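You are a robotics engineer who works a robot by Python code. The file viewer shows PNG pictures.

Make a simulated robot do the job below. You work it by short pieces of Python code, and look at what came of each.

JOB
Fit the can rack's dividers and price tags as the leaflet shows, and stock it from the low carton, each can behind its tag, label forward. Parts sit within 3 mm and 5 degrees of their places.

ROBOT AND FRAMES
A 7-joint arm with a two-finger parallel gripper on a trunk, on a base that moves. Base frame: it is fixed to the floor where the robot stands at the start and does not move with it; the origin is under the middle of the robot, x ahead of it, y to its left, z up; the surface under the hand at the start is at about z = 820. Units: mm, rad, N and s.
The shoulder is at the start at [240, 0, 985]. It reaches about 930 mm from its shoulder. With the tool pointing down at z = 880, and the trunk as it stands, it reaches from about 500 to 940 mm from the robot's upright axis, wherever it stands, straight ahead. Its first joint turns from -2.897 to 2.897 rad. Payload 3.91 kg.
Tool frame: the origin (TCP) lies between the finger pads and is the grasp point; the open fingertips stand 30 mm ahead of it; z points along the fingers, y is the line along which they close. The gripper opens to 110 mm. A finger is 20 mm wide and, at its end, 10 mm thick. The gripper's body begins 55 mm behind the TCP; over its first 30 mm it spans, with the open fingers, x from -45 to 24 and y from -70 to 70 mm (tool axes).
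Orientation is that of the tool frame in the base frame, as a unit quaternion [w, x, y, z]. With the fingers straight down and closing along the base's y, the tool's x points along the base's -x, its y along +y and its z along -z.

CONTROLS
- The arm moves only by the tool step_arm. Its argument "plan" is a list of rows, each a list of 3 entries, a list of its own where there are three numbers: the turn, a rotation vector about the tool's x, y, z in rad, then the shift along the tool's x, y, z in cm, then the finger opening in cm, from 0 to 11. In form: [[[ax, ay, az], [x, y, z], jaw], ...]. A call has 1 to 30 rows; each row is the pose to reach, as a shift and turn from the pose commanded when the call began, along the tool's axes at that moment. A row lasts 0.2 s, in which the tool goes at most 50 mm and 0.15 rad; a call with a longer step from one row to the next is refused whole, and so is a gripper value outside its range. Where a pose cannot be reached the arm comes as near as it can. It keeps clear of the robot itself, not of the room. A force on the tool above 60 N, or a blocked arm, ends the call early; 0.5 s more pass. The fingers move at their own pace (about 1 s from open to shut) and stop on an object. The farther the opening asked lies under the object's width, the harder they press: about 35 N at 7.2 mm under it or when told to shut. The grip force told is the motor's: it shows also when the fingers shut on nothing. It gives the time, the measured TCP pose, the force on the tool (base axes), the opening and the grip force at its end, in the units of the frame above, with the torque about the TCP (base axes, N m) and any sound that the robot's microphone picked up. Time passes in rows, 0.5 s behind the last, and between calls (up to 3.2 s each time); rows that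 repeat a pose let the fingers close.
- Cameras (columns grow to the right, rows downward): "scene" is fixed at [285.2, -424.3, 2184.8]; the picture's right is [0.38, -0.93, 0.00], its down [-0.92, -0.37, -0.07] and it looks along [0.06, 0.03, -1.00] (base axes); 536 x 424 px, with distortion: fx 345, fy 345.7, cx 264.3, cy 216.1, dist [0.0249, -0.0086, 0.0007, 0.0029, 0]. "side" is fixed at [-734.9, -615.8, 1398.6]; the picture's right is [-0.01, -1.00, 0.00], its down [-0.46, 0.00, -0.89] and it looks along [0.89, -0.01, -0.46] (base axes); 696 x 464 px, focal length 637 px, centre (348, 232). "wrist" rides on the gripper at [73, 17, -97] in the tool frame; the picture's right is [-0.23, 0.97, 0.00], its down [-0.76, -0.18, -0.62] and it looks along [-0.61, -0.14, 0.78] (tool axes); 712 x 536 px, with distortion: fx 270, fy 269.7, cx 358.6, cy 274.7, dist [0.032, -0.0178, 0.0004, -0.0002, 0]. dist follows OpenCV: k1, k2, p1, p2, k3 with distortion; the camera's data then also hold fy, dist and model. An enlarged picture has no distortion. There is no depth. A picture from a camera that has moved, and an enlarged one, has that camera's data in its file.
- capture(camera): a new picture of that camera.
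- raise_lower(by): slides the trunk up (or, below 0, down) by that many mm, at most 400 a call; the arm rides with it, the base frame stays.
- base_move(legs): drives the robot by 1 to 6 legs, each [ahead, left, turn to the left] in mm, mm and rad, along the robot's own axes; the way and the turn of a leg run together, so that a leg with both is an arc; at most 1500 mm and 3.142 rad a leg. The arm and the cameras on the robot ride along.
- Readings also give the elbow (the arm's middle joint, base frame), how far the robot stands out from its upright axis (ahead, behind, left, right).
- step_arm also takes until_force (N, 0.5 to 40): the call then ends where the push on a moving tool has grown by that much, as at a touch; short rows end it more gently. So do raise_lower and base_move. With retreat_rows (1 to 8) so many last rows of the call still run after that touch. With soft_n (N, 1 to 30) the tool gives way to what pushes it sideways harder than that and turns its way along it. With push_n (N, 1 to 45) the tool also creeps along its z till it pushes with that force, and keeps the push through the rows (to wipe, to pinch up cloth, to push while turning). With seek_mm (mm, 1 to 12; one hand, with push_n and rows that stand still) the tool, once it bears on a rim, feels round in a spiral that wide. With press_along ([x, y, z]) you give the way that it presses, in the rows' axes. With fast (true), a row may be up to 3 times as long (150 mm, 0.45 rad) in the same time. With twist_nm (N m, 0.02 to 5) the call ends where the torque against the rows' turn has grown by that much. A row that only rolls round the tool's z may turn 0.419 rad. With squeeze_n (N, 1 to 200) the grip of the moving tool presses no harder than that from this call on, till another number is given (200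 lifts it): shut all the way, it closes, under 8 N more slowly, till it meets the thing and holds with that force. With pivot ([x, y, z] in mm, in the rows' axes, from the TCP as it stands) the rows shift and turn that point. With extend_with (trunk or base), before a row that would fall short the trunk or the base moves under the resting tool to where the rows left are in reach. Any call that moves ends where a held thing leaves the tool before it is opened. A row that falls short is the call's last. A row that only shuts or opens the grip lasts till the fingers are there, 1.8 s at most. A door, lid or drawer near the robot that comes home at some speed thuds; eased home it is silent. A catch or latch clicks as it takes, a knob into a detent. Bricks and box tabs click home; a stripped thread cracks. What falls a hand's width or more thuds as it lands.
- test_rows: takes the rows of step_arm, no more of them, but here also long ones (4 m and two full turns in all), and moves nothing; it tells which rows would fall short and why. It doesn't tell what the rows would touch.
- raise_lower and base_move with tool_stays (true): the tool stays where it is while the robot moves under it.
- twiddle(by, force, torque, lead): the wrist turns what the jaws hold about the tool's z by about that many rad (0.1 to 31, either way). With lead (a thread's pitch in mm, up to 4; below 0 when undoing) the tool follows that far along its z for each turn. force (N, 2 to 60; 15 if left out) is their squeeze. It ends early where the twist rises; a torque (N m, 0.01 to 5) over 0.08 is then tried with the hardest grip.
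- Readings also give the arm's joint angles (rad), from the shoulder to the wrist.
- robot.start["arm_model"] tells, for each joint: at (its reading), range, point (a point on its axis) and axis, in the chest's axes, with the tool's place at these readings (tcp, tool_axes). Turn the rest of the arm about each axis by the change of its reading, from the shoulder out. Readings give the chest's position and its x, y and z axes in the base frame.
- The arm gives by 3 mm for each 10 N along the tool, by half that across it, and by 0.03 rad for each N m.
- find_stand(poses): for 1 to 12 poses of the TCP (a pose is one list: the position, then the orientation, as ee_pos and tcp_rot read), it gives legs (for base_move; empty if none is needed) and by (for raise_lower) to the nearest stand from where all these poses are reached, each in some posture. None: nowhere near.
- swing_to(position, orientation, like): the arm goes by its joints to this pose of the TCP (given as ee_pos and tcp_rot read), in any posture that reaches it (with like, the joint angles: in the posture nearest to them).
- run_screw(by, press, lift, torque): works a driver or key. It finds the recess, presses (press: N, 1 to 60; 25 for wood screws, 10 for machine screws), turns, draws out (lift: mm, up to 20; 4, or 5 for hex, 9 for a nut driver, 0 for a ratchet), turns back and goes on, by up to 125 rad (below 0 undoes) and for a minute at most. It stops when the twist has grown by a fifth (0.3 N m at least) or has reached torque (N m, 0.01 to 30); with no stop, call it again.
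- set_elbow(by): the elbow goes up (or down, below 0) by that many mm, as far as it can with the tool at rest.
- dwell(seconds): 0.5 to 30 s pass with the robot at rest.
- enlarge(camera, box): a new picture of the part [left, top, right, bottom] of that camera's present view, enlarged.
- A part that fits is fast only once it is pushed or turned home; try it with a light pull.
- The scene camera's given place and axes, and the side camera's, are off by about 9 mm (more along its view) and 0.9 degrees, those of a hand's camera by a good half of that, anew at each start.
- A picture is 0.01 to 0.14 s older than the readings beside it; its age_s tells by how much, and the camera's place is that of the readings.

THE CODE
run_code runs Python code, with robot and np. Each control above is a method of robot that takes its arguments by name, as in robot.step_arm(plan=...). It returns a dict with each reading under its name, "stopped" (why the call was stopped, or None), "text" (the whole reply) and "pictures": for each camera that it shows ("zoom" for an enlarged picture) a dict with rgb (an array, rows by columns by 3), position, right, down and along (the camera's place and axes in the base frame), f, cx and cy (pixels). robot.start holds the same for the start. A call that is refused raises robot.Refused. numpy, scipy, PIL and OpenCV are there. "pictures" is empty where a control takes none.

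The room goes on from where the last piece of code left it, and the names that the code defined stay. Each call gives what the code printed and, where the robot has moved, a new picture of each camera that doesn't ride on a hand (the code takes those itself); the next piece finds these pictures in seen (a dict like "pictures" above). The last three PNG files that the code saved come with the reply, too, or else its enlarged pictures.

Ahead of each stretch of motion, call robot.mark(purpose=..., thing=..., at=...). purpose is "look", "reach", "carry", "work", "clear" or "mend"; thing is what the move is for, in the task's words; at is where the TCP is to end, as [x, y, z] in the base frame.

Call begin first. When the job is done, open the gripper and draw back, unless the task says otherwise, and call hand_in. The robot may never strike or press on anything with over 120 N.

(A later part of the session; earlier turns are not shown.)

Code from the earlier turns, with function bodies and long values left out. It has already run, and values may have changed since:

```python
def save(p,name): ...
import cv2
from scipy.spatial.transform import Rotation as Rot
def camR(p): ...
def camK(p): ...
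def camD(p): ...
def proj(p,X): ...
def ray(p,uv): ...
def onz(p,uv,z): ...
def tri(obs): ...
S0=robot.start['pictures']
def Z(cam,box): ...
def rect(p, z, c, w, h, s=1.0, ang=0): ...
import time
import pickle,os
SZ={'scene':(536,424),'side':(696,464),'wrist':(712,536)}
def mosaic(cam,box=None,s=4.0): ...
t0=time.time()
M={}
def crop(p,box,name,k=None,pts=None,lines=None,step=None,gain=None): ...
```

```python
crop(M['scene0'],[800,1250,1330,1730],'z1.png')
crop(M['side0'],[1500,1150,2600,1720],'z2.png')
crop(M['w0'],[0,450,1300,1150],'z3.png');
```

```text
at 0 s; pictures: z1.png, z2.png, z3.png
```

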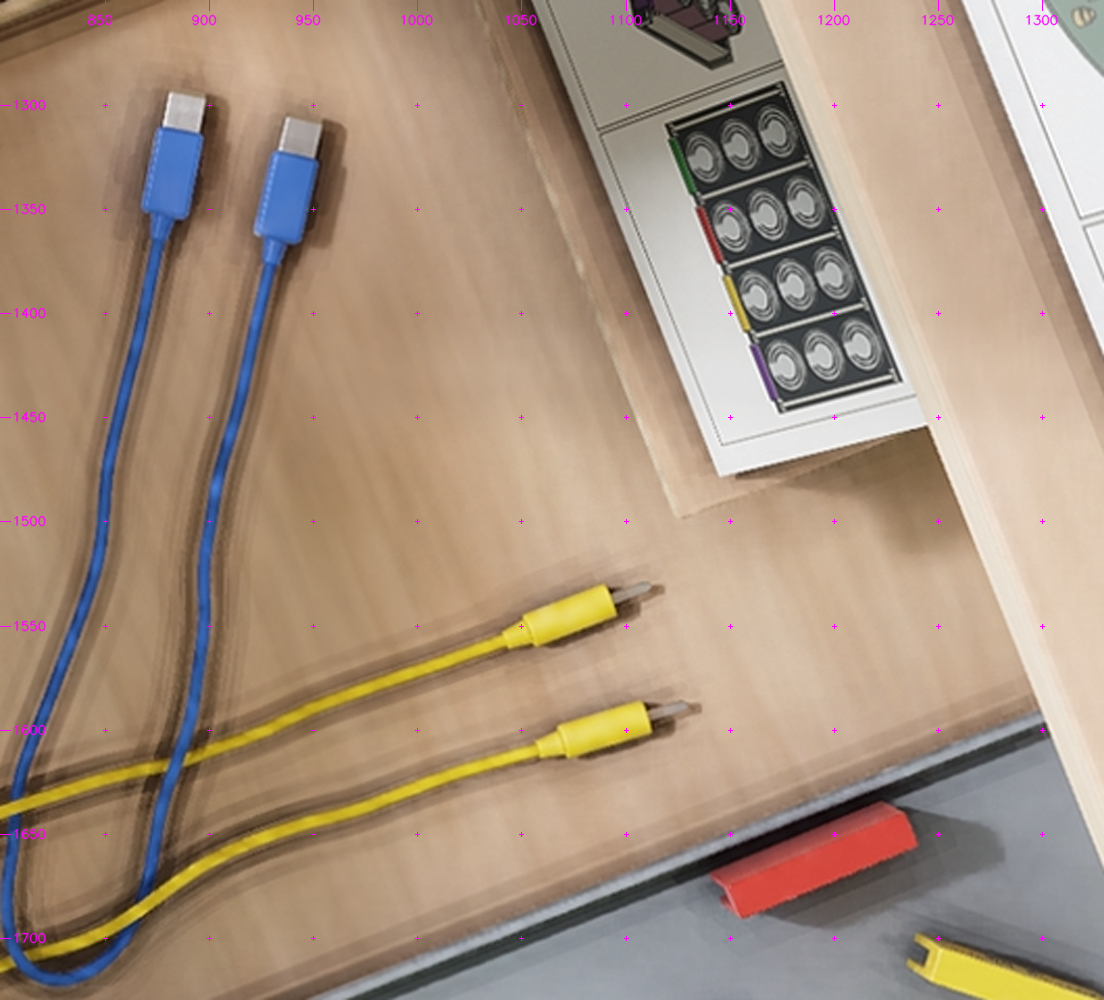

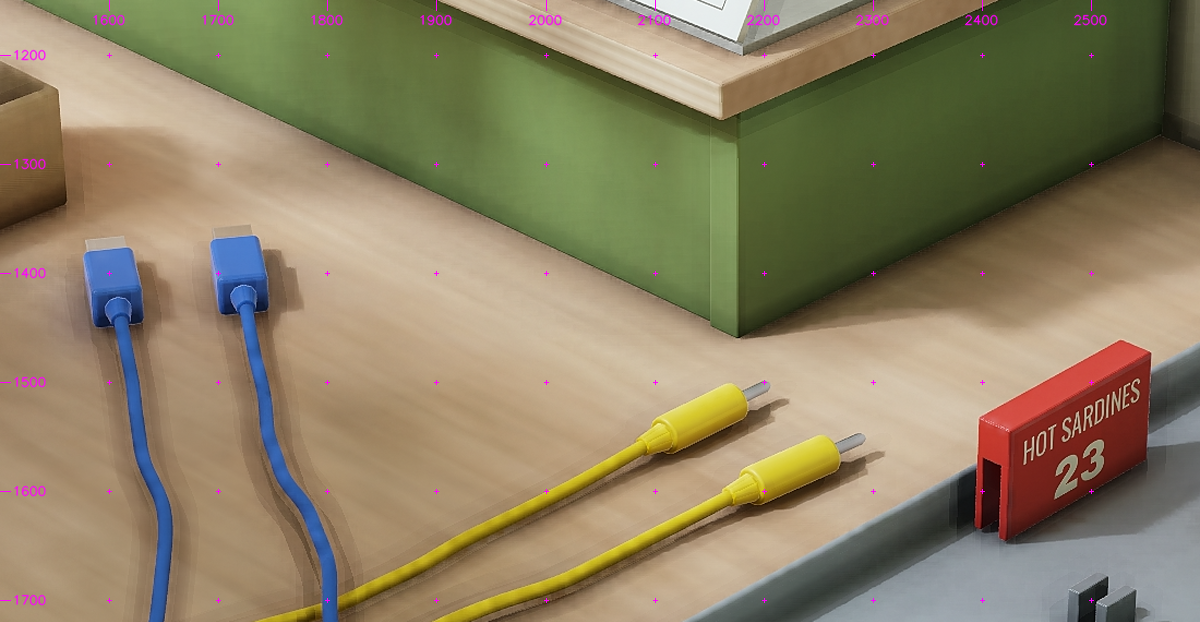

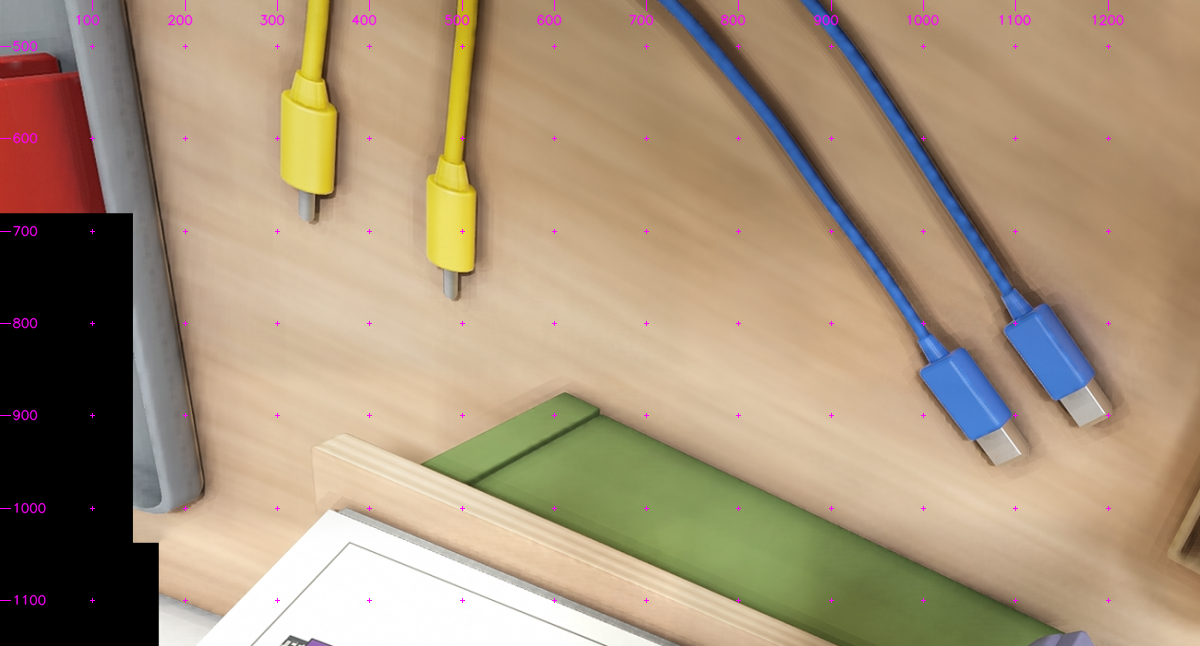

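```python
crop(M['scene0'],[160,230,760,860],'z1.png',gain=0.7)
crop(M['side0'],[200,680,1000,1280],'z2.png',gain=0.7)
crop(M['w0'],[1900,950,3050,1620],'z3.png',gain=0.7);
```

```text
at 0 s; pictures: z1.png, z2.png, z3.png
```

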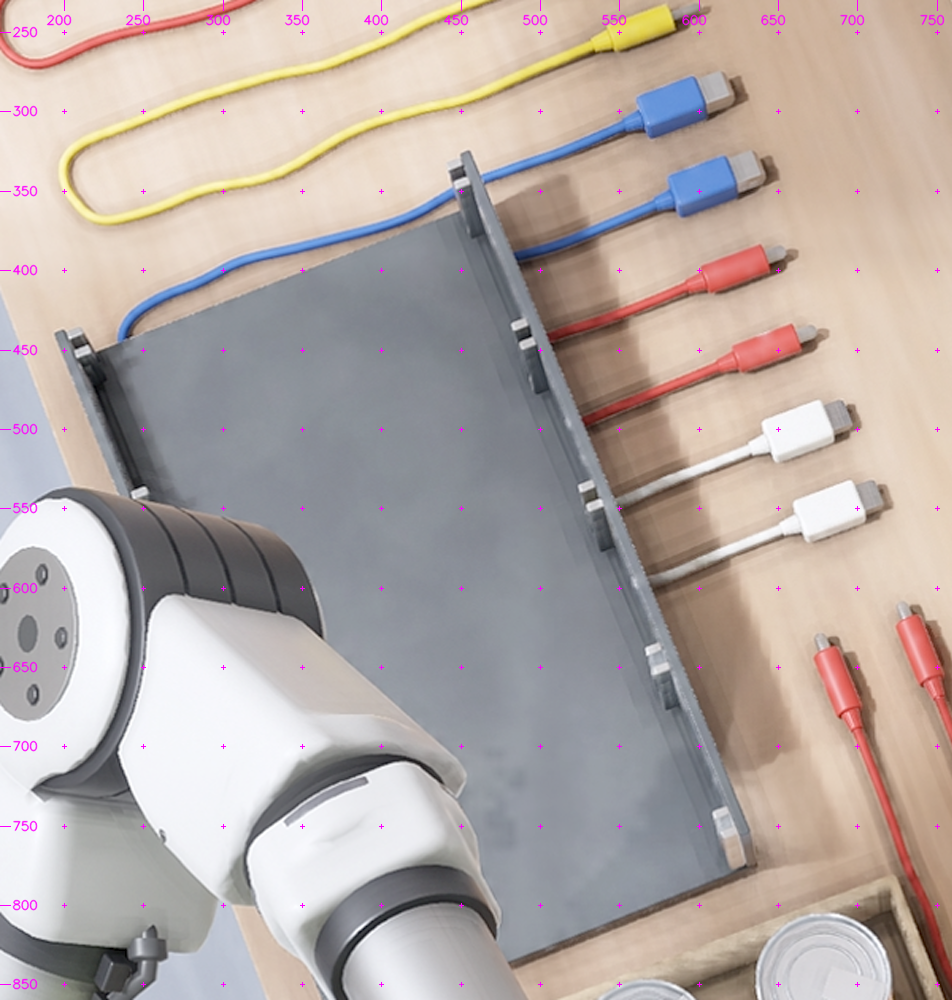

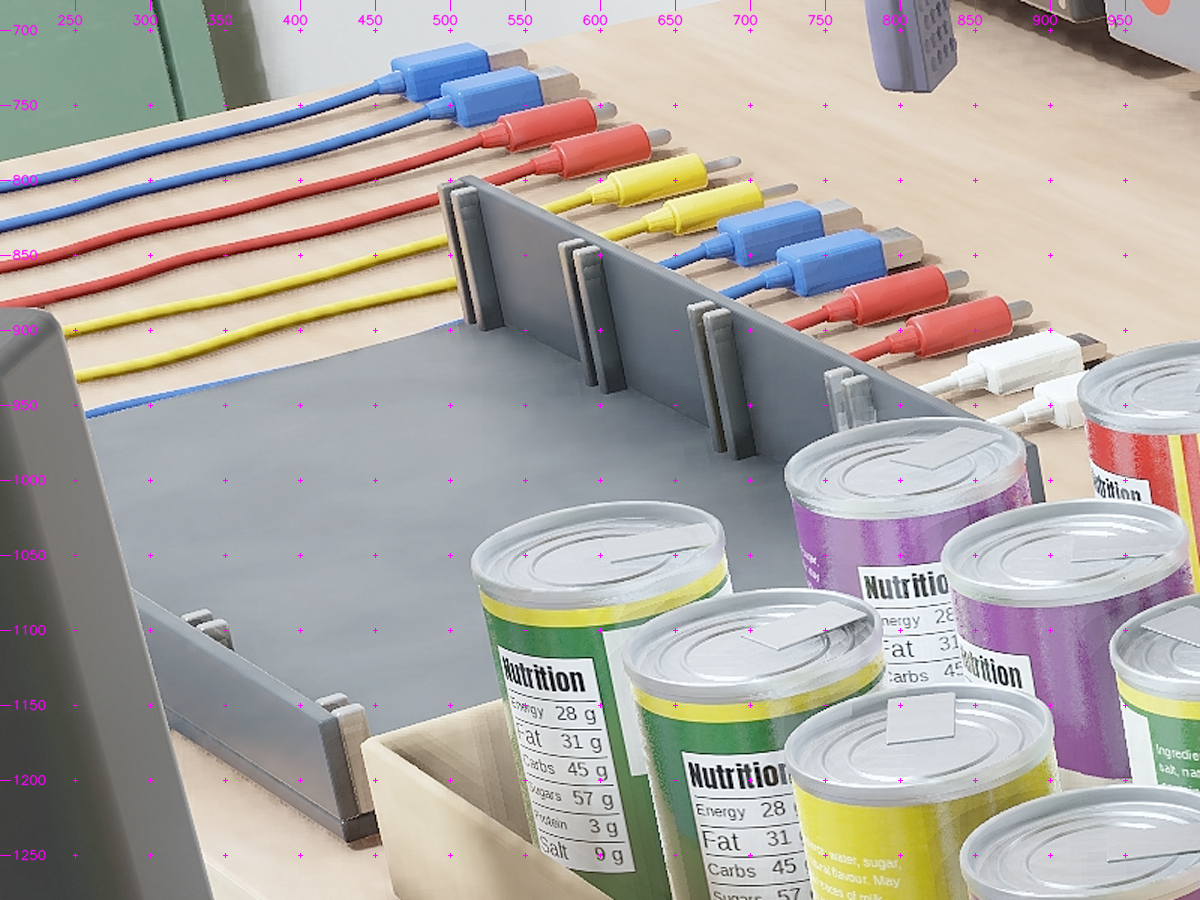

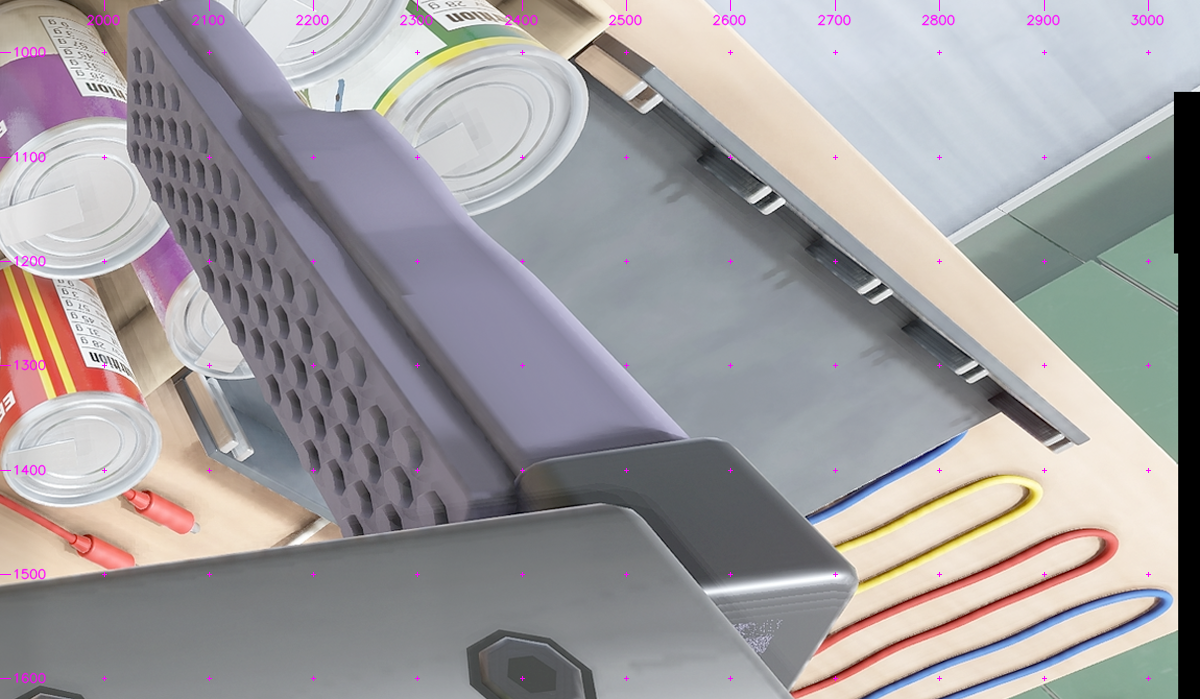

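```python
def quatR(q): return Rot.from_quat([q[1],q[2],q[3],q[0]]).as_matrix()
P0=np.array(robot.start['ee_pos']);R0=quatR(robot.start['tcp_rot'])
def finger_lines(P,R,op):
    L=[]
    for s in(1,-1):
        c=[[10,s*op/2,30],[-10,s*op/2,30],[-10,s*(op/2+10),30],[10,s*(op/2+10),30],[10,s*op/2,30]]
        L.append(P+np.array(c)@R.T)
        L.append(P+np.array([[10,s*op/2,30],[10,s*op/2,-40]])@R.T)
        L.append(P+np.array([[-10,s*op/2,30],[-10,s*op/2,-40]])@R.T)
    return L
FL=finger_lines(P0,R0,110)
crop(M['side0'],[680,350,1300,800],'z1.png',lines=[proj(M['side0'],l) for l in FL],gain=0.7)
crop(M['w0'],[800,1050,1350,1700],'z2.png',lines=[proj(M['w0'],l) for l in FL],gain=0.7)
crop(M['w0'],[1950,880,2550,1500],'z3.png',lines=[proj(M['w0'],l) for l in FL],gain=0.7);
print(robot.start['tcp_rot'],robot.start['ee_pos'])
```

```text
[0.0, 0.0, 1.0, 0.0] [361.2, -319.0, 1086.1]
at 0 s; pictures: z1.png, z2.png, z3.png
```

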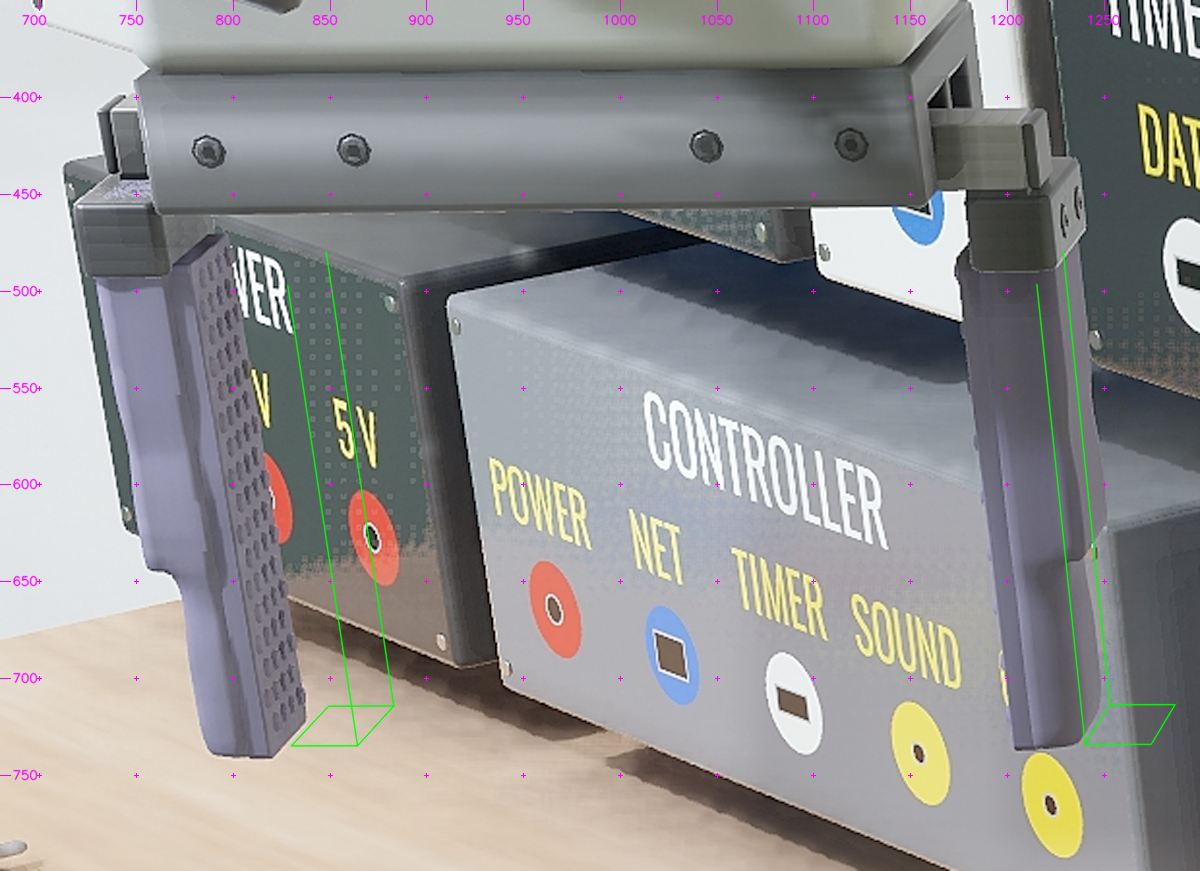

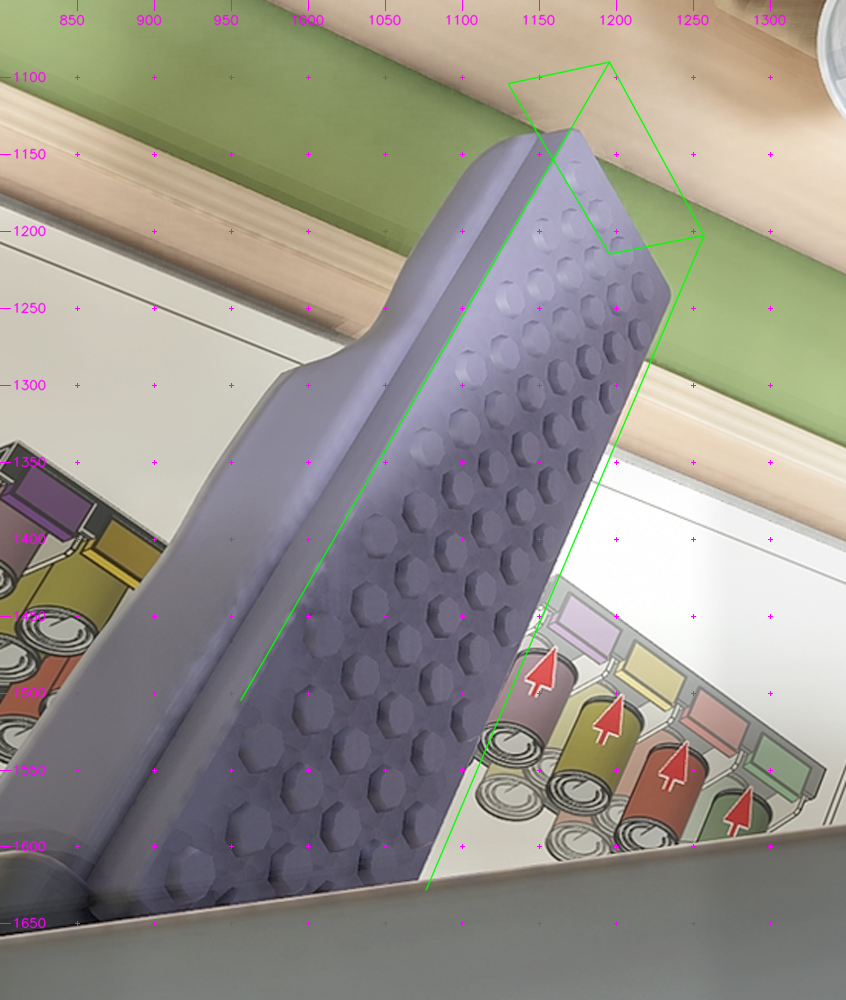

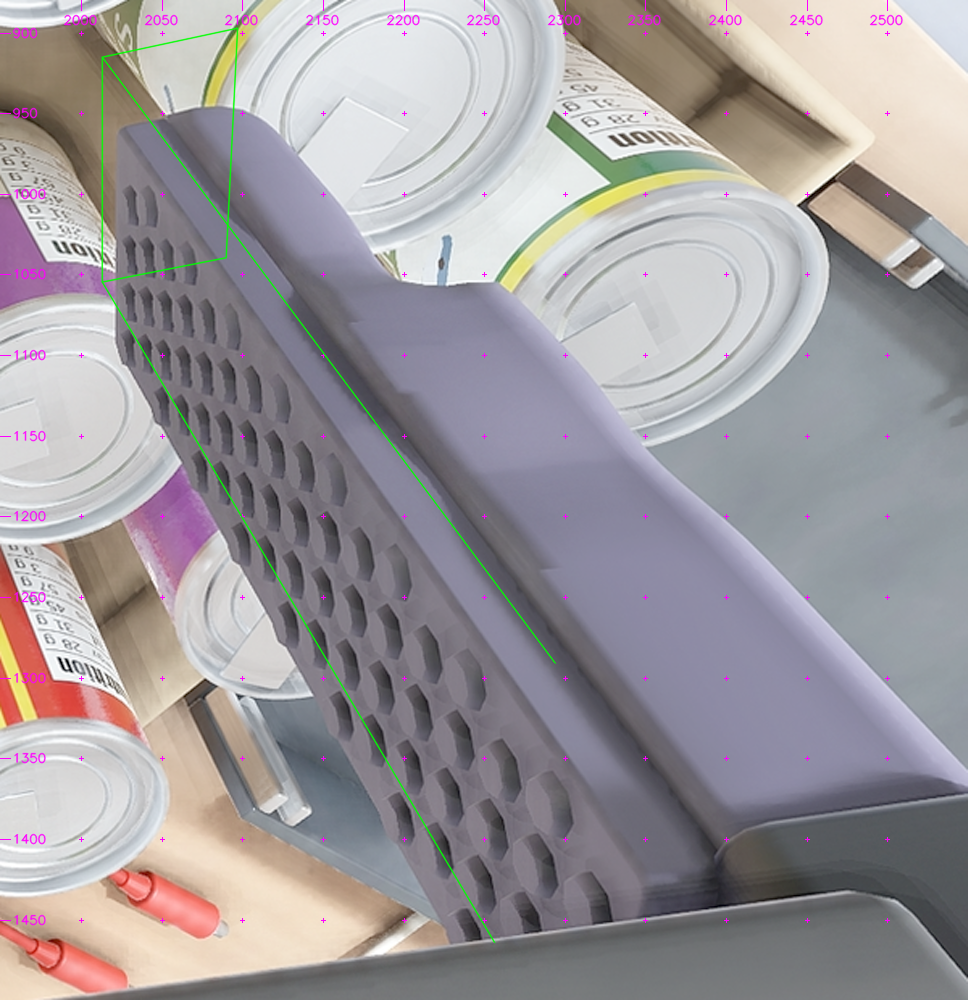

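```python
def ZZ(cam,box):
    t=dict(Z(cam,box));t['cam']=cam;t['cx']-=0.5;t['cy']-=0.5;return t
M['w0a']=ZZ('wrist',[90,350,250,470]);M['w0b']=ZZ('wrist',[420,310,600,445])
for i,k in enumerate(['w0a','w0b']): crop(M[k],[0,0,712,540],f'z{i}.png',k=1.5,gain=0.7)
crop(M['side0'],[1950,780,2300,1230],'z2.png');
```

```text
at 0 s; pictures: z0.png, z1.png, z2.png
```

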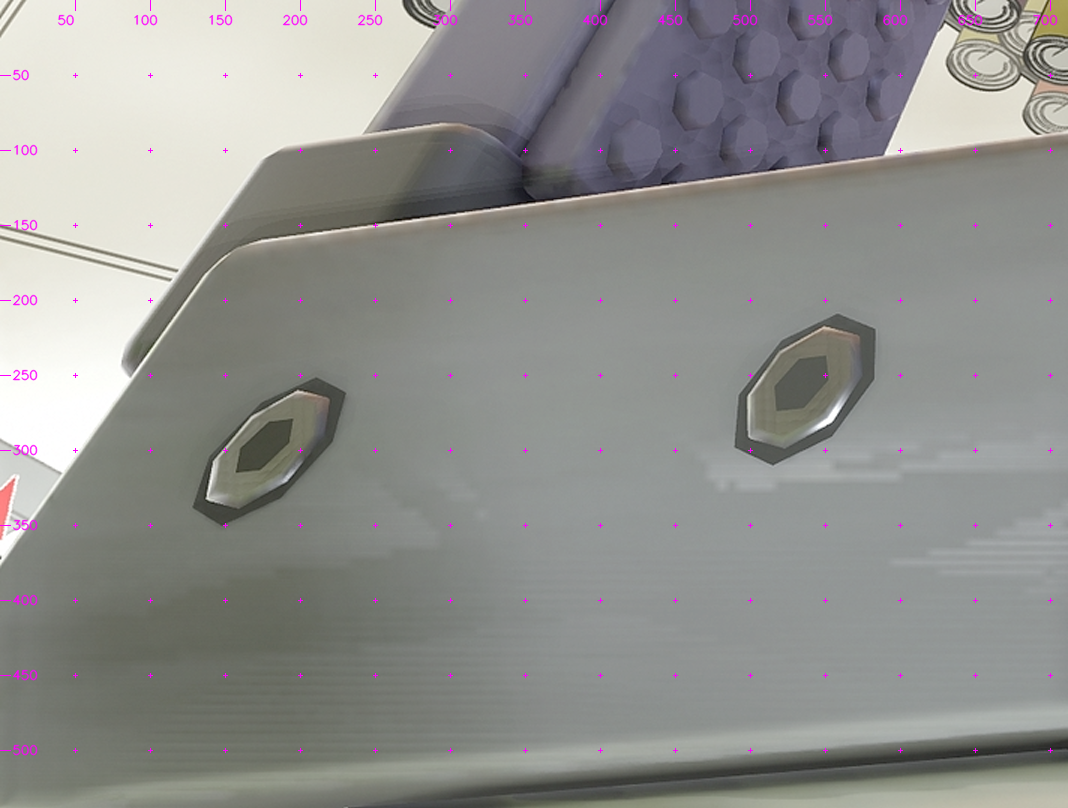

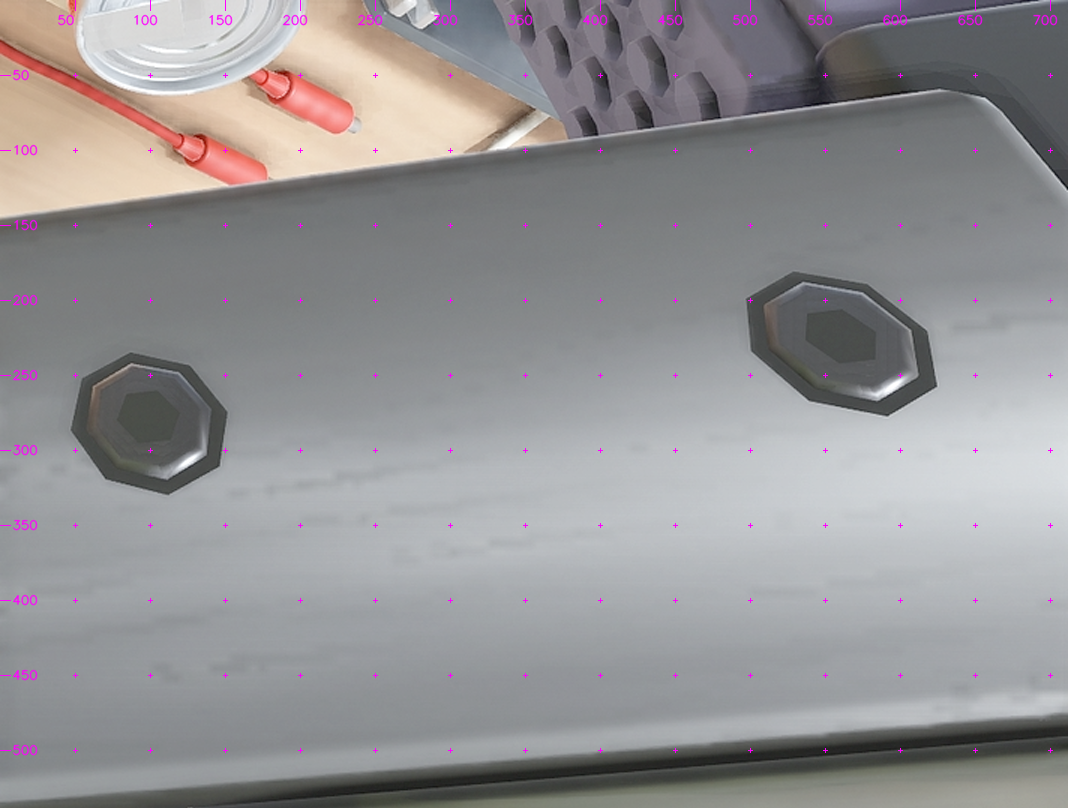

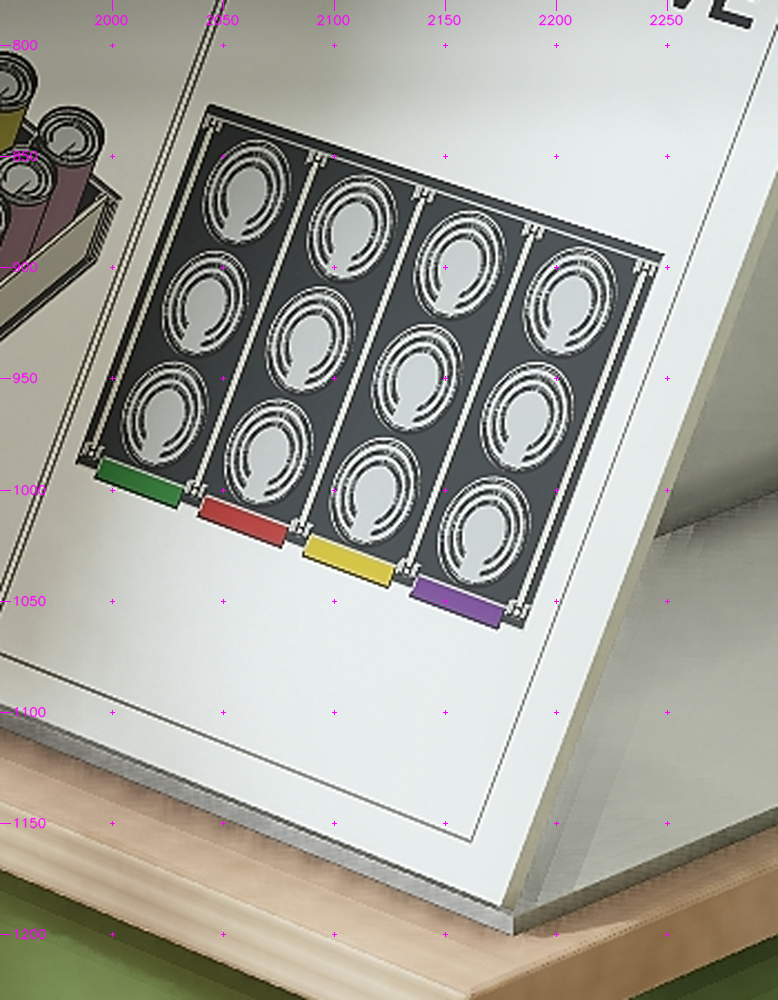

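```python
from scipy.optimize import least_squares
def D(box,k=None):
    x0,y0,x1,y1=box
    if k is None: k=min(1200/(x1-x0),1000/(y1-y0))
    return lambda X,Y:(x0+(X+0.5)/k-0.5,y0+(Y+0.5)/k-0.5)
cA=('scene0',D([700,1550,1550,2320]));cB=('side0',D([1600,1750,3100,2780]));cC=('side0',D([2300,1350,3750,2300]))
cD=('scene0',D([330,720,1000,1420]));cE=('side0',D([400,850,1650,1620]));cF=('w0',D([1200,180,2600,1520]))
cG=('scene0',D([800,1250,1330,1730]));cH=('side0',D([1500,1150,2600,1720]));cI=('w0',D([0,450,1300,1150]))
cJ=('scene0',D([160,230,760,860]));cK=('side0',D([200,680,1000,1280]));cL=('w0',D([1900,950,3050,1620]))
cM=('side0',D([680,350,1300,800]));cN=('w0',D([800,1050,1350,1700]));cO=('w0',D([1950,880,2550,1500]));cP=('side0',D([1950,780,2300,1230]))
cQ=('w0a',D([0,0,712,540],1.5));cR=('w0b',D([0,0,712,540],1.5))
OBS=[]
def ob(name,*items,s=1.5):
    for c,X,Y in items: OBS.append((name,c[0],np.array(c[1](X,Y)),s))
ob('yp1',(cG,651,586),(cH,769,385),(cI,451,298))
ob('yp2',(cG,688,707),(cH,864,438),(cI,307,221))
ob('b1l',(cG,168,92),(cH,85,239),(cI,1106,414));ob('b1r',(cG,206,95),(cH,124,236),(cI,1083,427))
ob('b2l',(cG,285,116),(cH,212,228),(cI,1021,452));ob('b2r',(cG,322,120),(cH,251,225),(cI,997,465))
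ob('riserR',(cG,682,517),(cH,722,83),(cI,313,448));ob('leafR',(cG,721,477),(cP,502,906),(cI,329,510))
ob('leafI',(cG,723,445),(cP,471,841),(cI,350,543),s=1)
ob('lfA',(cG,780,412),(cP,523,628));ob('lfB',(cG,667,124),(cP,77,462));ob('lfC',(cG,902,382),(cP,663,255));ob('lfD',(cG,783,82),(cP,208,104))
ob('gbox',(cH,738,337),(cI,565,393))
ob('cFR',(cD,308,908),(cE,478,607),(cF,368,47),s=3);ob('cBR',(cD,806,715),(cE,1107,367),(cF,52,650),s=2);ob('cFL',(cD,70,271),(cE,40,311),(cF,962,586),s=2)
ob('riserL',(cD,781,203),(cE,902,36),(cF,354,979),s=3)
ob('rkBL',(cJ,469,151),(cK,470,175));ob('rkFL',(cJ,56,333),(cL,1089,440));ob('rkFR',(cK,325,723),(cL,654,66))
ob('rp1',(cJ,788,252),(cK,968,277));ob('rp2',(cJ,817,331),(cK,1032,307));ob('rp3',(cJ,821,634),(cL,199,527),s=2)
ob('d1a',(cA,161,329),(cB,171,61),s=2);ob('d1b',(cA,260,697),(cB,543,336),s=2)
ob('d2a',(cA,322,559),(cB,569,198),s=2);ob('d2b',(cA,524,889),(cB,1138,415),s=2)
ob('d3a',(cA,667,377),(cC,373,248),s=2);ob('d3b',(cA,940,648),(cC,936,350),s=2)
ob('d5a',(cA,728,810),(cC,826,572),s=2)
ob('gr1',(cA,549,410),(cC,204,335));ob('gr2',(cA,429,398),(cC,24,366))
ob('pu1',(cA,388,933),(cB,968,585));ob('pu2',(cA,403,924),(cB,990,559))
ob('ye1',(cA,825,260),(cC,448,144));ob('ye2',(cA,708,222),(cC,279,152))
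ob('re1',(cA,701,136),(cC,211,102));ob('re2',(cA,592,182),(cC,103,160))
# tool-fixed points
TOBS=[]
def tob(name,*items,s=2):
    for c,X,Y in items: TOBS.append((name,c[0],np.array(c[1](X,Y)),s))
tob('f++',(cM,271,757),(cO,120,129),s=3);tob('f+-',(cM,1014,748),(cN,575,129),s=3);tob('f-+',(cM,306,724),(cO,117,343),s=4);tob('f--',(cN,670,293),s=3)
tob('s2+',(cM,208,151),(cR,840,336),s=1.5);tob('s1+',(cM,353,149),(cR,148,417),s=1.5);tob('s1-',(cM,706,146),(cQ,801,382),s=1.5);tob('s2-',(cM,851,144),(cQ,264,445),s=1.5)
TOOL={k:(np.array([361.9,-318.0,1088.0]),R0) for k in ['scene0','side0','w0','w0a','w0b']}
CAL={k:np.zeros(6) for k in SZ}
def cor(p,cal=None):
    c=(cal or CAL)[p['cam']];R=camR(p);R2=Rot.from_rotvec(c[:3]).as_matrix()@R
    q=dict(p);q['position']=np.array(p['position'])+R.T@c[3:];q['right'],q['down'],q['along']=R2;return q
def toolpt(n,g):
    if n[0]=='f': return np.array([(1 if n[1]=='+' else -1)*g[0],(1 if n[2]=='+' else -1)*g[1],g[2]])
    return np.array([g[3],(1 if n[2]=='+' else -1)*(g[4] if n[1]=='1' else g[5]),g[6]])
def BA(extra=None,verbose=True):
    global CAL,PTS,G
    names=sorted({o[0] for o in OBS});idx={n:i for i,n in enumerate(names)}
    X0=np.array([tri([(cor(M[v]),uv) for n2,v,uv,s in OBS if n2==n])[0] for n in names])
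    x0=np.r_[CAL['scene'],CAL['side'],CAL['wrist'],[9.5,55,30,24,25,47,-65],X0.ravel()]
    views=sorted({o[1] for o in OBS+TOBS})
    grp={v:(np.array([idx[o[0]] for o in OBS if o[1]==v],int),np.array([o[2] for o in OBS if o[1]==v]).reshape(-1,2),np.array([o[3] for o in OBS if o[1]==v])) for v in views}
    def res(x,det=False):
        cal={'scene':x[:6],'side':x[6:12],'wrist':x[12:18]};g=x[18:25];X=x[25:].reshape(-1,3);r=[];dd=[]
        cams={v:cor(M[v],cal) for v in views}
        for v in views:
            i,uv,s=grp[v]
            if len(i): 
                e=proj(cams[v],X[i])-uv;r.append((e/s[:,None]).ravel())
                if det: dd+=[(names[a],v,b) for a,b in zip(i,e)]
        for n,v,uv,s in TOBS:
            P,R=TOOL[v];e=proj(cams[v],P+R@toolpt(n,g))[0]-uv;r.append(e/s)
            if det: dd.append((n,v,e))
        for k,sc_ in(('scene',1),('side',1),('wrist',0.55)): r.append(cal[k]/(np.array([.009,.009,.009,5,5,8])*sc_))
        r.append((g[:3]-[10,55,30])/[1,0.5,0.7])
        pt={n:X[idx[n]] for n in names}
        if extra: r.append(np.array(extra(pt)))
        return dd if det else np.concatenate(r)
    so=least_squares(res,x0,loss='soft_l1',x_scale='jac')
    x=so.x;CAL={'scene':x[:6],'side':x[6:12],'wrist':x[12:18]};G=x[18:25];PTS={n:x[25:].reshape(-1,3)[idx[n]] for n in names}
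    if verbose:
        print('cost',so.cost,len(so.fun)-len(x))
        C=np.linalg.inv(so.jac.T@so.jac);sd_=np.sqrt(np.diag(C))
        for j,k in enumerate(CAL): print(k,np.degrees(CAL[k][:3]),CAL[k][3:],'sd',np.degrees(sd_[6*j:6*j+3]),sd_[6*j+3:6*j+6])
        print('g',G)
        for n,v,e in res(x,True):
            if np.abs(e).max()>3: print('  ',n,v,e)
def same(pt,ns,s): 
    z=np.array([pt[n][2] for n in ns]);return list((z-z.mean())/s)
def ex0(pt): return same(pt,['yp1','yp2'],.5)+same(pt,['b1l','b1r','b2l','b2r'],.5)+same(pt,['cFR','cBR','cFL'],.7)+same(pt,['riserR','riserL'],.7)+same(pt,['rkFL','rkFR'],.5)+same(pt,['d1a','d1b','d2a','d2b','d3a','d3b','d5a'],.7)+same(pt,['gr1','gr2','pu1','pu2','ye1','ye2','re1','re2'],.5)+same(pt,['rp1','rp2','rp3','yp1'],1)
BA(ex0)
for n in PTS: print(n,PTS[n])
```

```text
cost 54.39817203518747 123
scene [ 0.01 -0.74  0.72] [ 5.78 -0.12 -4.94] sd [0.14 0.21 0.12] [4.9  3.2  7.48]
side [ 0.13 -0.13 -0.58] [ 1.99 -5.44 14.57] sd [0.1  0.12 0.06] [2.8  2.41 7.59]
wrist [0.03 0.1  0.22] [ 2.41 -4.63  3.53] sd [0.14 0.1  0.07] [0.23 0.59 1.15]
g [  9.46  55.37  29.92  23.34  24.93  45.43 -63.24]
   cFR scene0 [ 1.46 -5.41]
   d1a scene0 [ 2.82 12.1 ]
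   d2a scene0 [ 6.77 17.56]
   d3a scene0 [15.22 11.64]
   d5a scene0 [ 3.94 -1.41]
   pu1 scene0 [-3.32  0.81]
   riserL w0 [-0.87  6.11]
   f-+ side0 [ 0.29 -3.02]
b1l [ 389.13 -461.93  832.45]
b1r [ 392.08 -472.95  832.02]
b2l [ 395.56 -499.13  832.34]
b2r [ 398.23 -510.57  832.1 ]
cBR [ 434.86 -450.34  860.  ]
cFL [492.27 -61.97 860.31]
cFR [ 270.01 -276.49  859.59]
d1a [  68.09 -556.08  869.15]
d1b [ -68.05 -663.05  870.07]
d2a [  -5.32 -673.87  869.37]
d2b [-103.1  -814.98  869.94]
d3a [ 144.71 -799.74  869.44]
d3b [  79.47 -959.05  870.23]
d5a [ -29.51 -893.6   870.8 ]
gbox [ 340.59 -654.88  822.92]
gr1 [ 109.92 -742.45  859.65]
gr2 [  93.46 -685.33  859.83]
leafI [ 348.93 -650.42  922.84]
leafR [ 340.22 -654.44  917.02]
lfA [ 362.93 -657.85  948.35]
lfB [ 427.51 -595.94  948.25]
lfC [ 380.9  -677.45  995.65]
lfD [ 445.63 -615.41  995.73]
pu1 [-151.99 -763.05  859.18]
pu2 [-143.76 -769.9   859.61]
re1 [ 261.48 -762.88  859.38]
re2 [ 220.41 -721.    859.62]
riserL [ 633.05 -352.61  910.47]
riserR [ 324.98 -649.57  910.85]
rkBL [869.54  44.38 871.46]
rkFL [736.81 177.03 856.27]
rkFR [515.56 -42.97 856.09]
rp1 [901.21 -82.94 827.78]
rp2 [ 874.07 -108.75  827.86]
rp3 [ 751.73 -161.    827.63]
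ye1 [ 228.99 -840.89  859.45]
ye2 [ 224.34 -781.72  859.6 ]
yp1 [ 303.75 -662.41  827.47]
yp2 [ 273.44 -687.4   827.45]
at 0 s; pictures: none, as the robot has not moved
```

```python
OBS[:]=[o for o in OBS if o[0] not in('d1a','d2a','d3a','d5a')]
def ex0(pt): return same(pt,['yp1','yp2'],.5)+same(pt,['b1l','b1r','b2l','b2r'],.5)+same(pt,['cFR','cBR','cFL'],.7)+same(pt,['riserR','riserL'],.7)+same(pt,['rkFL','rkFR'],.5)+same(pt,['d1b','d2b','d3b'],.7)+same(pt,['gr1','gr2','pu1','pu2','ye1','ye2','re1','re2'],.5)+same(pt,['rp1','rp2','rp3','yp1'],1)
BA(ex0)
sc0=cor(M['scene0']);sd0=cor(M['side0']);w0=cor(M['w0'])
scr=cor(dict(S0['scene'],cam='scene'))
print('feet',onz(scr,[[212,245],[192,288]],15))
e=onz(sc0,np.array([[17,36],[330,826]])/0.33,822.5);print('edge',e,np.degrees(np.arctan2(*(e[0]-e[1])[[1,0]])))
e=onz(sc0,np.array([[221,0],[553,826]])/0.33,822.5);print('shelf',e,np.degrees(np.arctan2(*(e[0]-e[1])[[1,0]])))
e=onz(sd0,np.array([[852,420],[1265,582]])/0.33,822.5);print('back',e,np.degrees(np.arctan2(*(e[0]-e[1])[[1,0]])))
save(rect(scr,822.5,[150,-150],2200,1600,0.5,ang=np.radians(-46)),'r.png')
crop(M['scene0'],[0,1300,700,2300],'z1.png');
```

```text
cost 21.2256595920677 115
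scene [ 0.01 -0.77  0.67] [ 4.68 -0.46 -5.57] sd [0.14 0.2  0.12] [4.66 3.2  7.72]
side [ 0.12 -0.12 -0.55] [ 2.13 -5.5  15.32] sd [0.1  0.12 0.06] [2.83 2.44 7.81]
wrist [0.07 0.11 0.22] [ 2.42 -4.74  3.56] sd [0.14 0.1  0.07] [0.23 0.59 1.17]
g [  9.45  55.36  29.92  23.39  24.94  45.43 -63.19]
   cFR scene0 [ 2.12 -4.99]
   riserL w0 [-0.58  5.91]
   f-+ side0 [ 0.22 -3.19]
feet [[ 140.34 -167.72   15.  ]
 [-151.04 -158.01   15.  ]]
edge [[ 924.35  378.12  822.5 ]
 [-298.07 -829.65  822.5 ]] 44.654792761387476
shelf [[ 1164.53    17.85   822.5 ]
 [ -133.17 -1233.01   822.5 ]] 43.947154212344834
back [[  473.56  -799.49   822.5 ]
 [  155.29 -1100.91   822.5 ]] 43.443004362468535
at 0 s; pictures: r.png, z1.png
```

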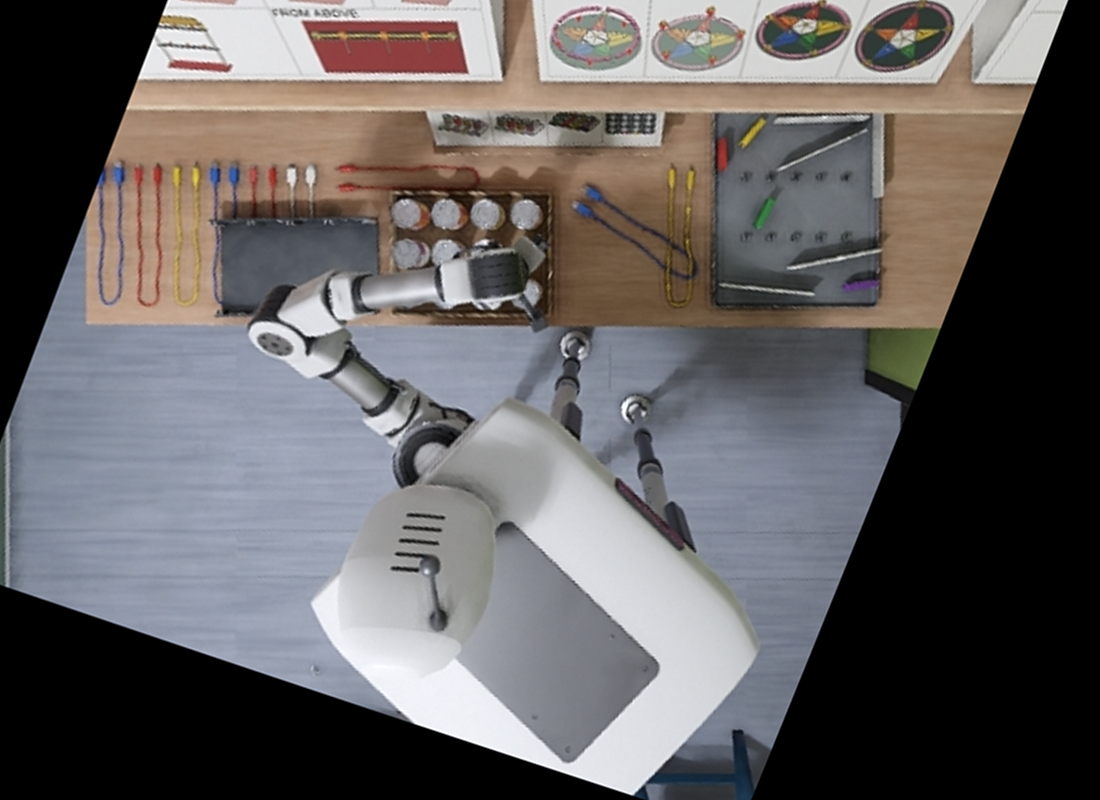

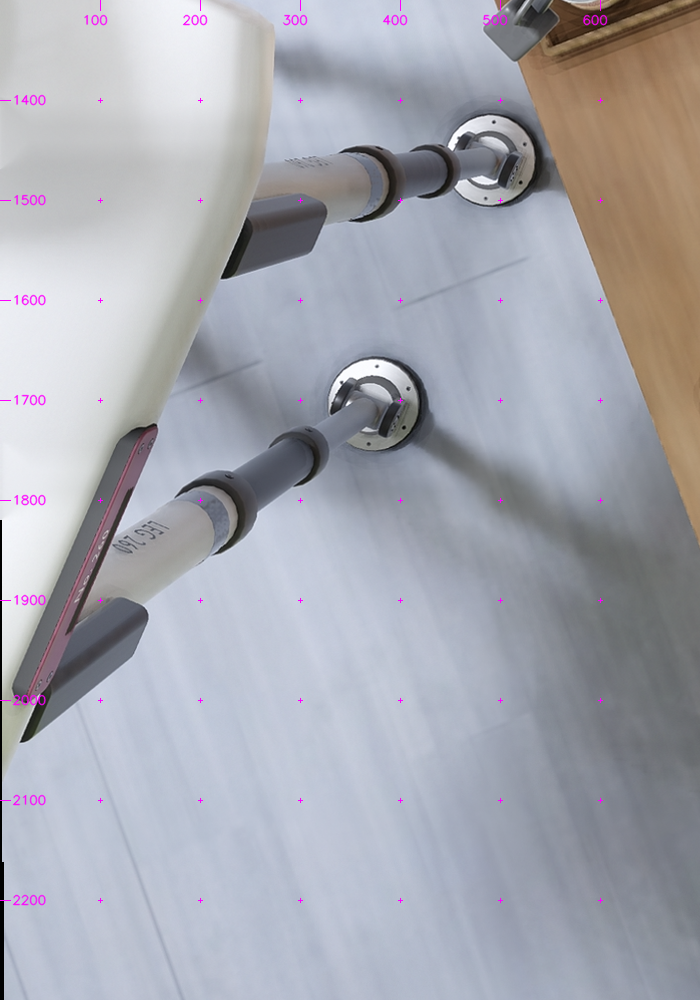

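```python
from scipy.spatial import ConvexHull
from scipy.ndimage import map_coordinates, gaussian_filter
def Rz(a): return Rot.from_rotvec([0,0,a]).as_matrix()
TA=np.radians(-45.3);RT=Rz(TA)
toT=lambda X:np.array(X,float)@RT
frT=lambda X:np.array(X,float)@RT.T
for uv in [[546,236],[558,258]]:
    d=ray(sc0,np.array(uv)/0.33)[0];o=toT(sc0['position']);d=toT(d);print('shelf back',o+d*(901-o[0])/d[0])
class Poly:
    """convex solid; topology from a template, vertices may change"""
    def __init__(s,V):
        V=np.array(V,float);h=ConvexHull(V);eq=[];tri_=[];fid=[]
        for e,t in zip(h.equations,h.simplices):
            for j,e2 in enumerate(eq):
                if np.allclose(e,e2,atol=1e-5): fid.append(j);break
            else: eq.append(e);fid.append(len(eq)-1);tri_.append(t)
        ed={}
        for t,f in zip(h.simplices,fid):
            for a,b in((0,1),(1,2),(0,2)): ed.setdefault(tuple(sorted((t[a],t[b]))),set()).add(f)
        s.E=[(a,b,*f) for (a,b),f in ed.items() if len(f)==2];s.T=np.array(tri_)
    def planes(s,V):
        n=np.cross(V[s.T[:,1]]-V[s.T[:,0]],V[s.T[:,2]]-V[s.T[:,0]]);n/=np.linalg.norm(n,axis=1,keepdims=True)
        d=np.sum(n*V[s.T[:,0]],1);sg=np.sign(d-n@V.mean(0));return n*sg[:,None],d*sg
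def boxV(x0,x1,y0,y1,z0,z1): return np.array([[x,y,z] for x in(x0,x1) for y in(y0,y1) for z in(z0,z1)],float)
BOX=Poly(boxV(0,1,0,1,0,1))
def divV(L,H,t,c):
    pr=[[-L/2+c,0],[L/2-c,0],[L/2,c],[L/2,H-c],[L/2-c,H],[-L/2+c,H],[-L/2,H-c],[-L/2,c]]
    return np.array([[x,y,z] for y in(-t/2,t/2) for x,z in pr])
DIV=Poly(divV(170,44,4,3))
def occluded(C,X,solids,eps=0.4):
    occ=np.zeros(len(X),bool);Dv=X-C;Ln=np.linalg.norm(Dv,axis=1)
    for po,V in solids:
        n,d=po.planes(V);den=Dv@n.T;num=(d-0.05)-n@C
        with np.errstate(divide='ignore',invalid='ignore'): t=num/den
        t0=np.where(den<0,t,-np.inf).max(1);t1=np.where(den>0,t,np.inf).min(1)
        occ|=(t0<t1)&(t0<1-eps/Ln)&(t1>0)
    return occ
def samples(cam,solids,others=(),sp=7,sil=False,minlen=8):
    C=cam['position'];out=[];H,W=cam['rgb'].shape[:2]
    for si,(po,V) in enumerate(solids):
        n,d=po.planes(V);ff=(n@C-d)>0
        dep=(V-C)@np.array(cam['along'])
        if dep.min()<5: continue
        uv=proj(cam,V)
        for a,b,f1,f2 in po.E:
            if not(ff[f1] or ff[f2]) or (sil and ff[f1] and ff[f2]): continue
            l=np.linalg.norm(uv[a]-uv[b])
            if l<minlen: continue
            m=int(min(max(1,l/sp),60))
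            for t in (np.arange(m)+0.5)/m*0.86+0.07: out.append((si,a,b,t))
    if not out: return np.zeros((0,4))
    out=np.array(out);X=spts(solids,out);uv=proj(cam,X)
    ok=(uv[:,0]>8)&(uv[:,0]<W-8)&(uv[:,1]>8)&(uv[:,1]<H-8)&~occluded(C,X,list(solids)+list(others))
    return out[ok]
def spts(solids,S,dt=0):
    off=np.cumsum([0]+[len(V) for _,V in solids]);VV=np.vstack([V for _,V in solids]);o=off[S[:,0].astype(int)]
    A=VV[o+S[:,1].astype(int)];B=VV[o+S[:,2].astype(int)];return A+(B-A)*(S[:,3:4]+dt)
def search(cam,uv,tg,w,thr=4):
    nr=np.stack([-tg[:,1],tg[:,0]],1);ds=np.arange(-w-2,w+2.01,0.5)
    P=uv[:,None,None]+nr[:,None,None]*ds[None,:,None,None]+tg[:,None,None]*np.array([-3,-1.5,0,1.5,3])[None,None,:,None]
    im=cam['rgb'];Pf=P.reshape(len(uv),-1,2).astype(np.float32)
    v=cv2.remap(im,Pf[...,0],Pf[...,1],cv2.INTER_LINEAR,borderMode=cv2.BORDER_REPLICATE).astype(float).reshape(len(uv),len(ds),5,3).mean(2)
    g=np.linalg.norm(gaussian_filter(v,[0,1.3,0],order=[0,1,0]),axis=2)*2/np.sqrt(3)
    pk=np.zeros_like(g,bool);pk[:,1:-1]=(g[:,1:-1]>=g[:,:-2])&(g[:,1:-1]>=g[:,2:])
    sc_=np.where(pk&(np.abs(ds)<=w),np.sqrt(g)*np.exp(-0.5*(ds/(0.8*w))**2),0);j=np.clip(sc_.argmax(1),1,len(ds)-2);i=np.arange(len(uv))
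    a,b,c=g[i,j-1],g[i,j],g[i,j+1];sub=np.clip(0.5*(a-c)/np.minimum(a-2*b+c,-1e-6),-1,1)
    ok=(b>thr)&(sc_.max(1)>0)
    return uv+nr*(ds[j]+0.5*sub)[:,None],nr,ok,np.clip(b/15,0.3,1)
def efit(model,x0,cams,ws=(8,5,3,2,2),others=(),prior=None,sil=False,verbose=True,thr=4,ret=False):
    x=np.array(x0,float)
    for w in ws:
        sol=model(x);dat=[]
        for cam in cams:
            S=samples(cam,sol,list(others)+cam.get('occ',[]),sil=sil)
            if len(S)==0: continue
            uv=proj(cam,spts(sol,S));tg=proj(cam,spts(sol,S,0.01))-uv;tg/=np.linalg.norm(tg,axis=1,keepdims=True)
            q,nr,ok,wt=search(cam,uv,tg,w*cam.get('ws',1),thr);dat.append((cam,S[ok],q[ok],nr[ok],wt[ok]))
        def res(x):
            sol=model(x);r=[np.sum((proj(c,spts(sol,S))-q)*nr,1)*wt/c.get('ws',1) for c,S,q,nr,wt in dat if len(S)]
            if prior is not None: r.append((x-x0)/np.array(prior))
            return np.concatenate(r)
        so=least_squares(res,x,loss='cauchy',f_scale=max(0.6,w/4),x_scale='jac');x=so.x
    if verbose: print('n',[len(d[1]) for d in dat],'med',np.round(np.median(np.abs(so.fun)),2),end=' ')
    return (x,dat) if ret else x
def show(cam,solids,name,others=(),mg=40,gain=None,box=None,k=None):
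    S=samples(cam,solids,list(others)+cam.get('occ',[]),sp=4,minlen=3);uv=proj(cam,spts(solids,S))
    if box is None: box=[*(uv.min(0)-mg),*(uv.max(0)+mg)]
    H,W=cam['rgb'].shape[:2];box=[int(max(box[0],0)),int(max(box[1],0)),int(min(box[2],W)),int(min(box[3],H))]
    if k is None: k=min(1200/(box[2]-box[0]),1000/(box[3]-box[1]))
    im=crop(cam,box,None,k=k,gain=gain)
    for u,v in uv: cv2.circle(im,(int(((u-box[0]+.5)*k-.5)*16),int(((v-box[1]+.5)*k-.5)*16)),14,(255,0,0),-1,cv2.LINE_AA,4)
    if name: save(im,name)
    return im
def place(V,x,y,z,a): return V@Rz(a).T+[x,y,z]
ends={'d1':[(171,61),(543,336),cB],'d2':[(569,198),(1138,415),cB],'d3':[(373,248),(936,350),cC],'d4':[(522,138),(1004,322),cC],'d5':[(826,572),(1116,331),cC]}
DV={}
for n,(a,b,c) in ends.items():
    A,B=onz(sd0,[c[1](*a),c[1](*b)],869.8);DV[n]=[*((A+B)/2)[:2],np.arctan2(*(B-A)[[1,0]])];print(n,A,B,np.linalg.norm(A-B))
def mdl(x): return [(DIV,place(divV(*x[:4]),x[5+3*i],x[6+3*i],x[4],x[7+3*i])) for i in range(5)]
x0=np.r_[178,44,4,3,826,np.ravel(list(DV.values()))]
x=efit(mdl,x0,[sc0,dict(sd0,ws=1.5)],prior=[5,5,1,1,3]+[5,5,.1]*5);print(x[:5],x[5:].reshape(5,3));xd=x
show(sc0,mdl(x),'z1.png');show(sd0,mdl(x),'z2.png');
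```

```text
shelf back [ 901.     19.48 1456.58]
shelf back [ 901.     -8.82 1461.07]
d1 [  67.13 -556.47  869.8 ] [ -66.98 -663.16  869.8 ] 171.37494370309489
d2 [  -5.56 -674.09  869.8 ] [-102.16 -815.11  869.8 ] 170.9303779816561
d3 [ 144.56 -799.88  869.8 ] [  81.4  -959.52  869.8 ] 171.68334245108917
d4 [ 214.74 -862.14  869.8 ] [  96.41 -985.27  869.8 ] 170.76825473499207
d5 [ -26.84 -894.41  869.8 ] [   90.57 -1017.46   869.8 ] 170.0753825540883
n [606, 1089] med 0.18 [179.4   46.57  -0.01   3.57 824.33] [[   3.19 -607.68   -2.47]
 [ -53.29 -743.53   -2.17]
 [ 112.82 -878.91   -1.95]
 [ 156.12 -922.33   -2.35]
 [  31.08 -954.17   -0.81]]
at 0 s; pictures: z1.png, z2.png
```

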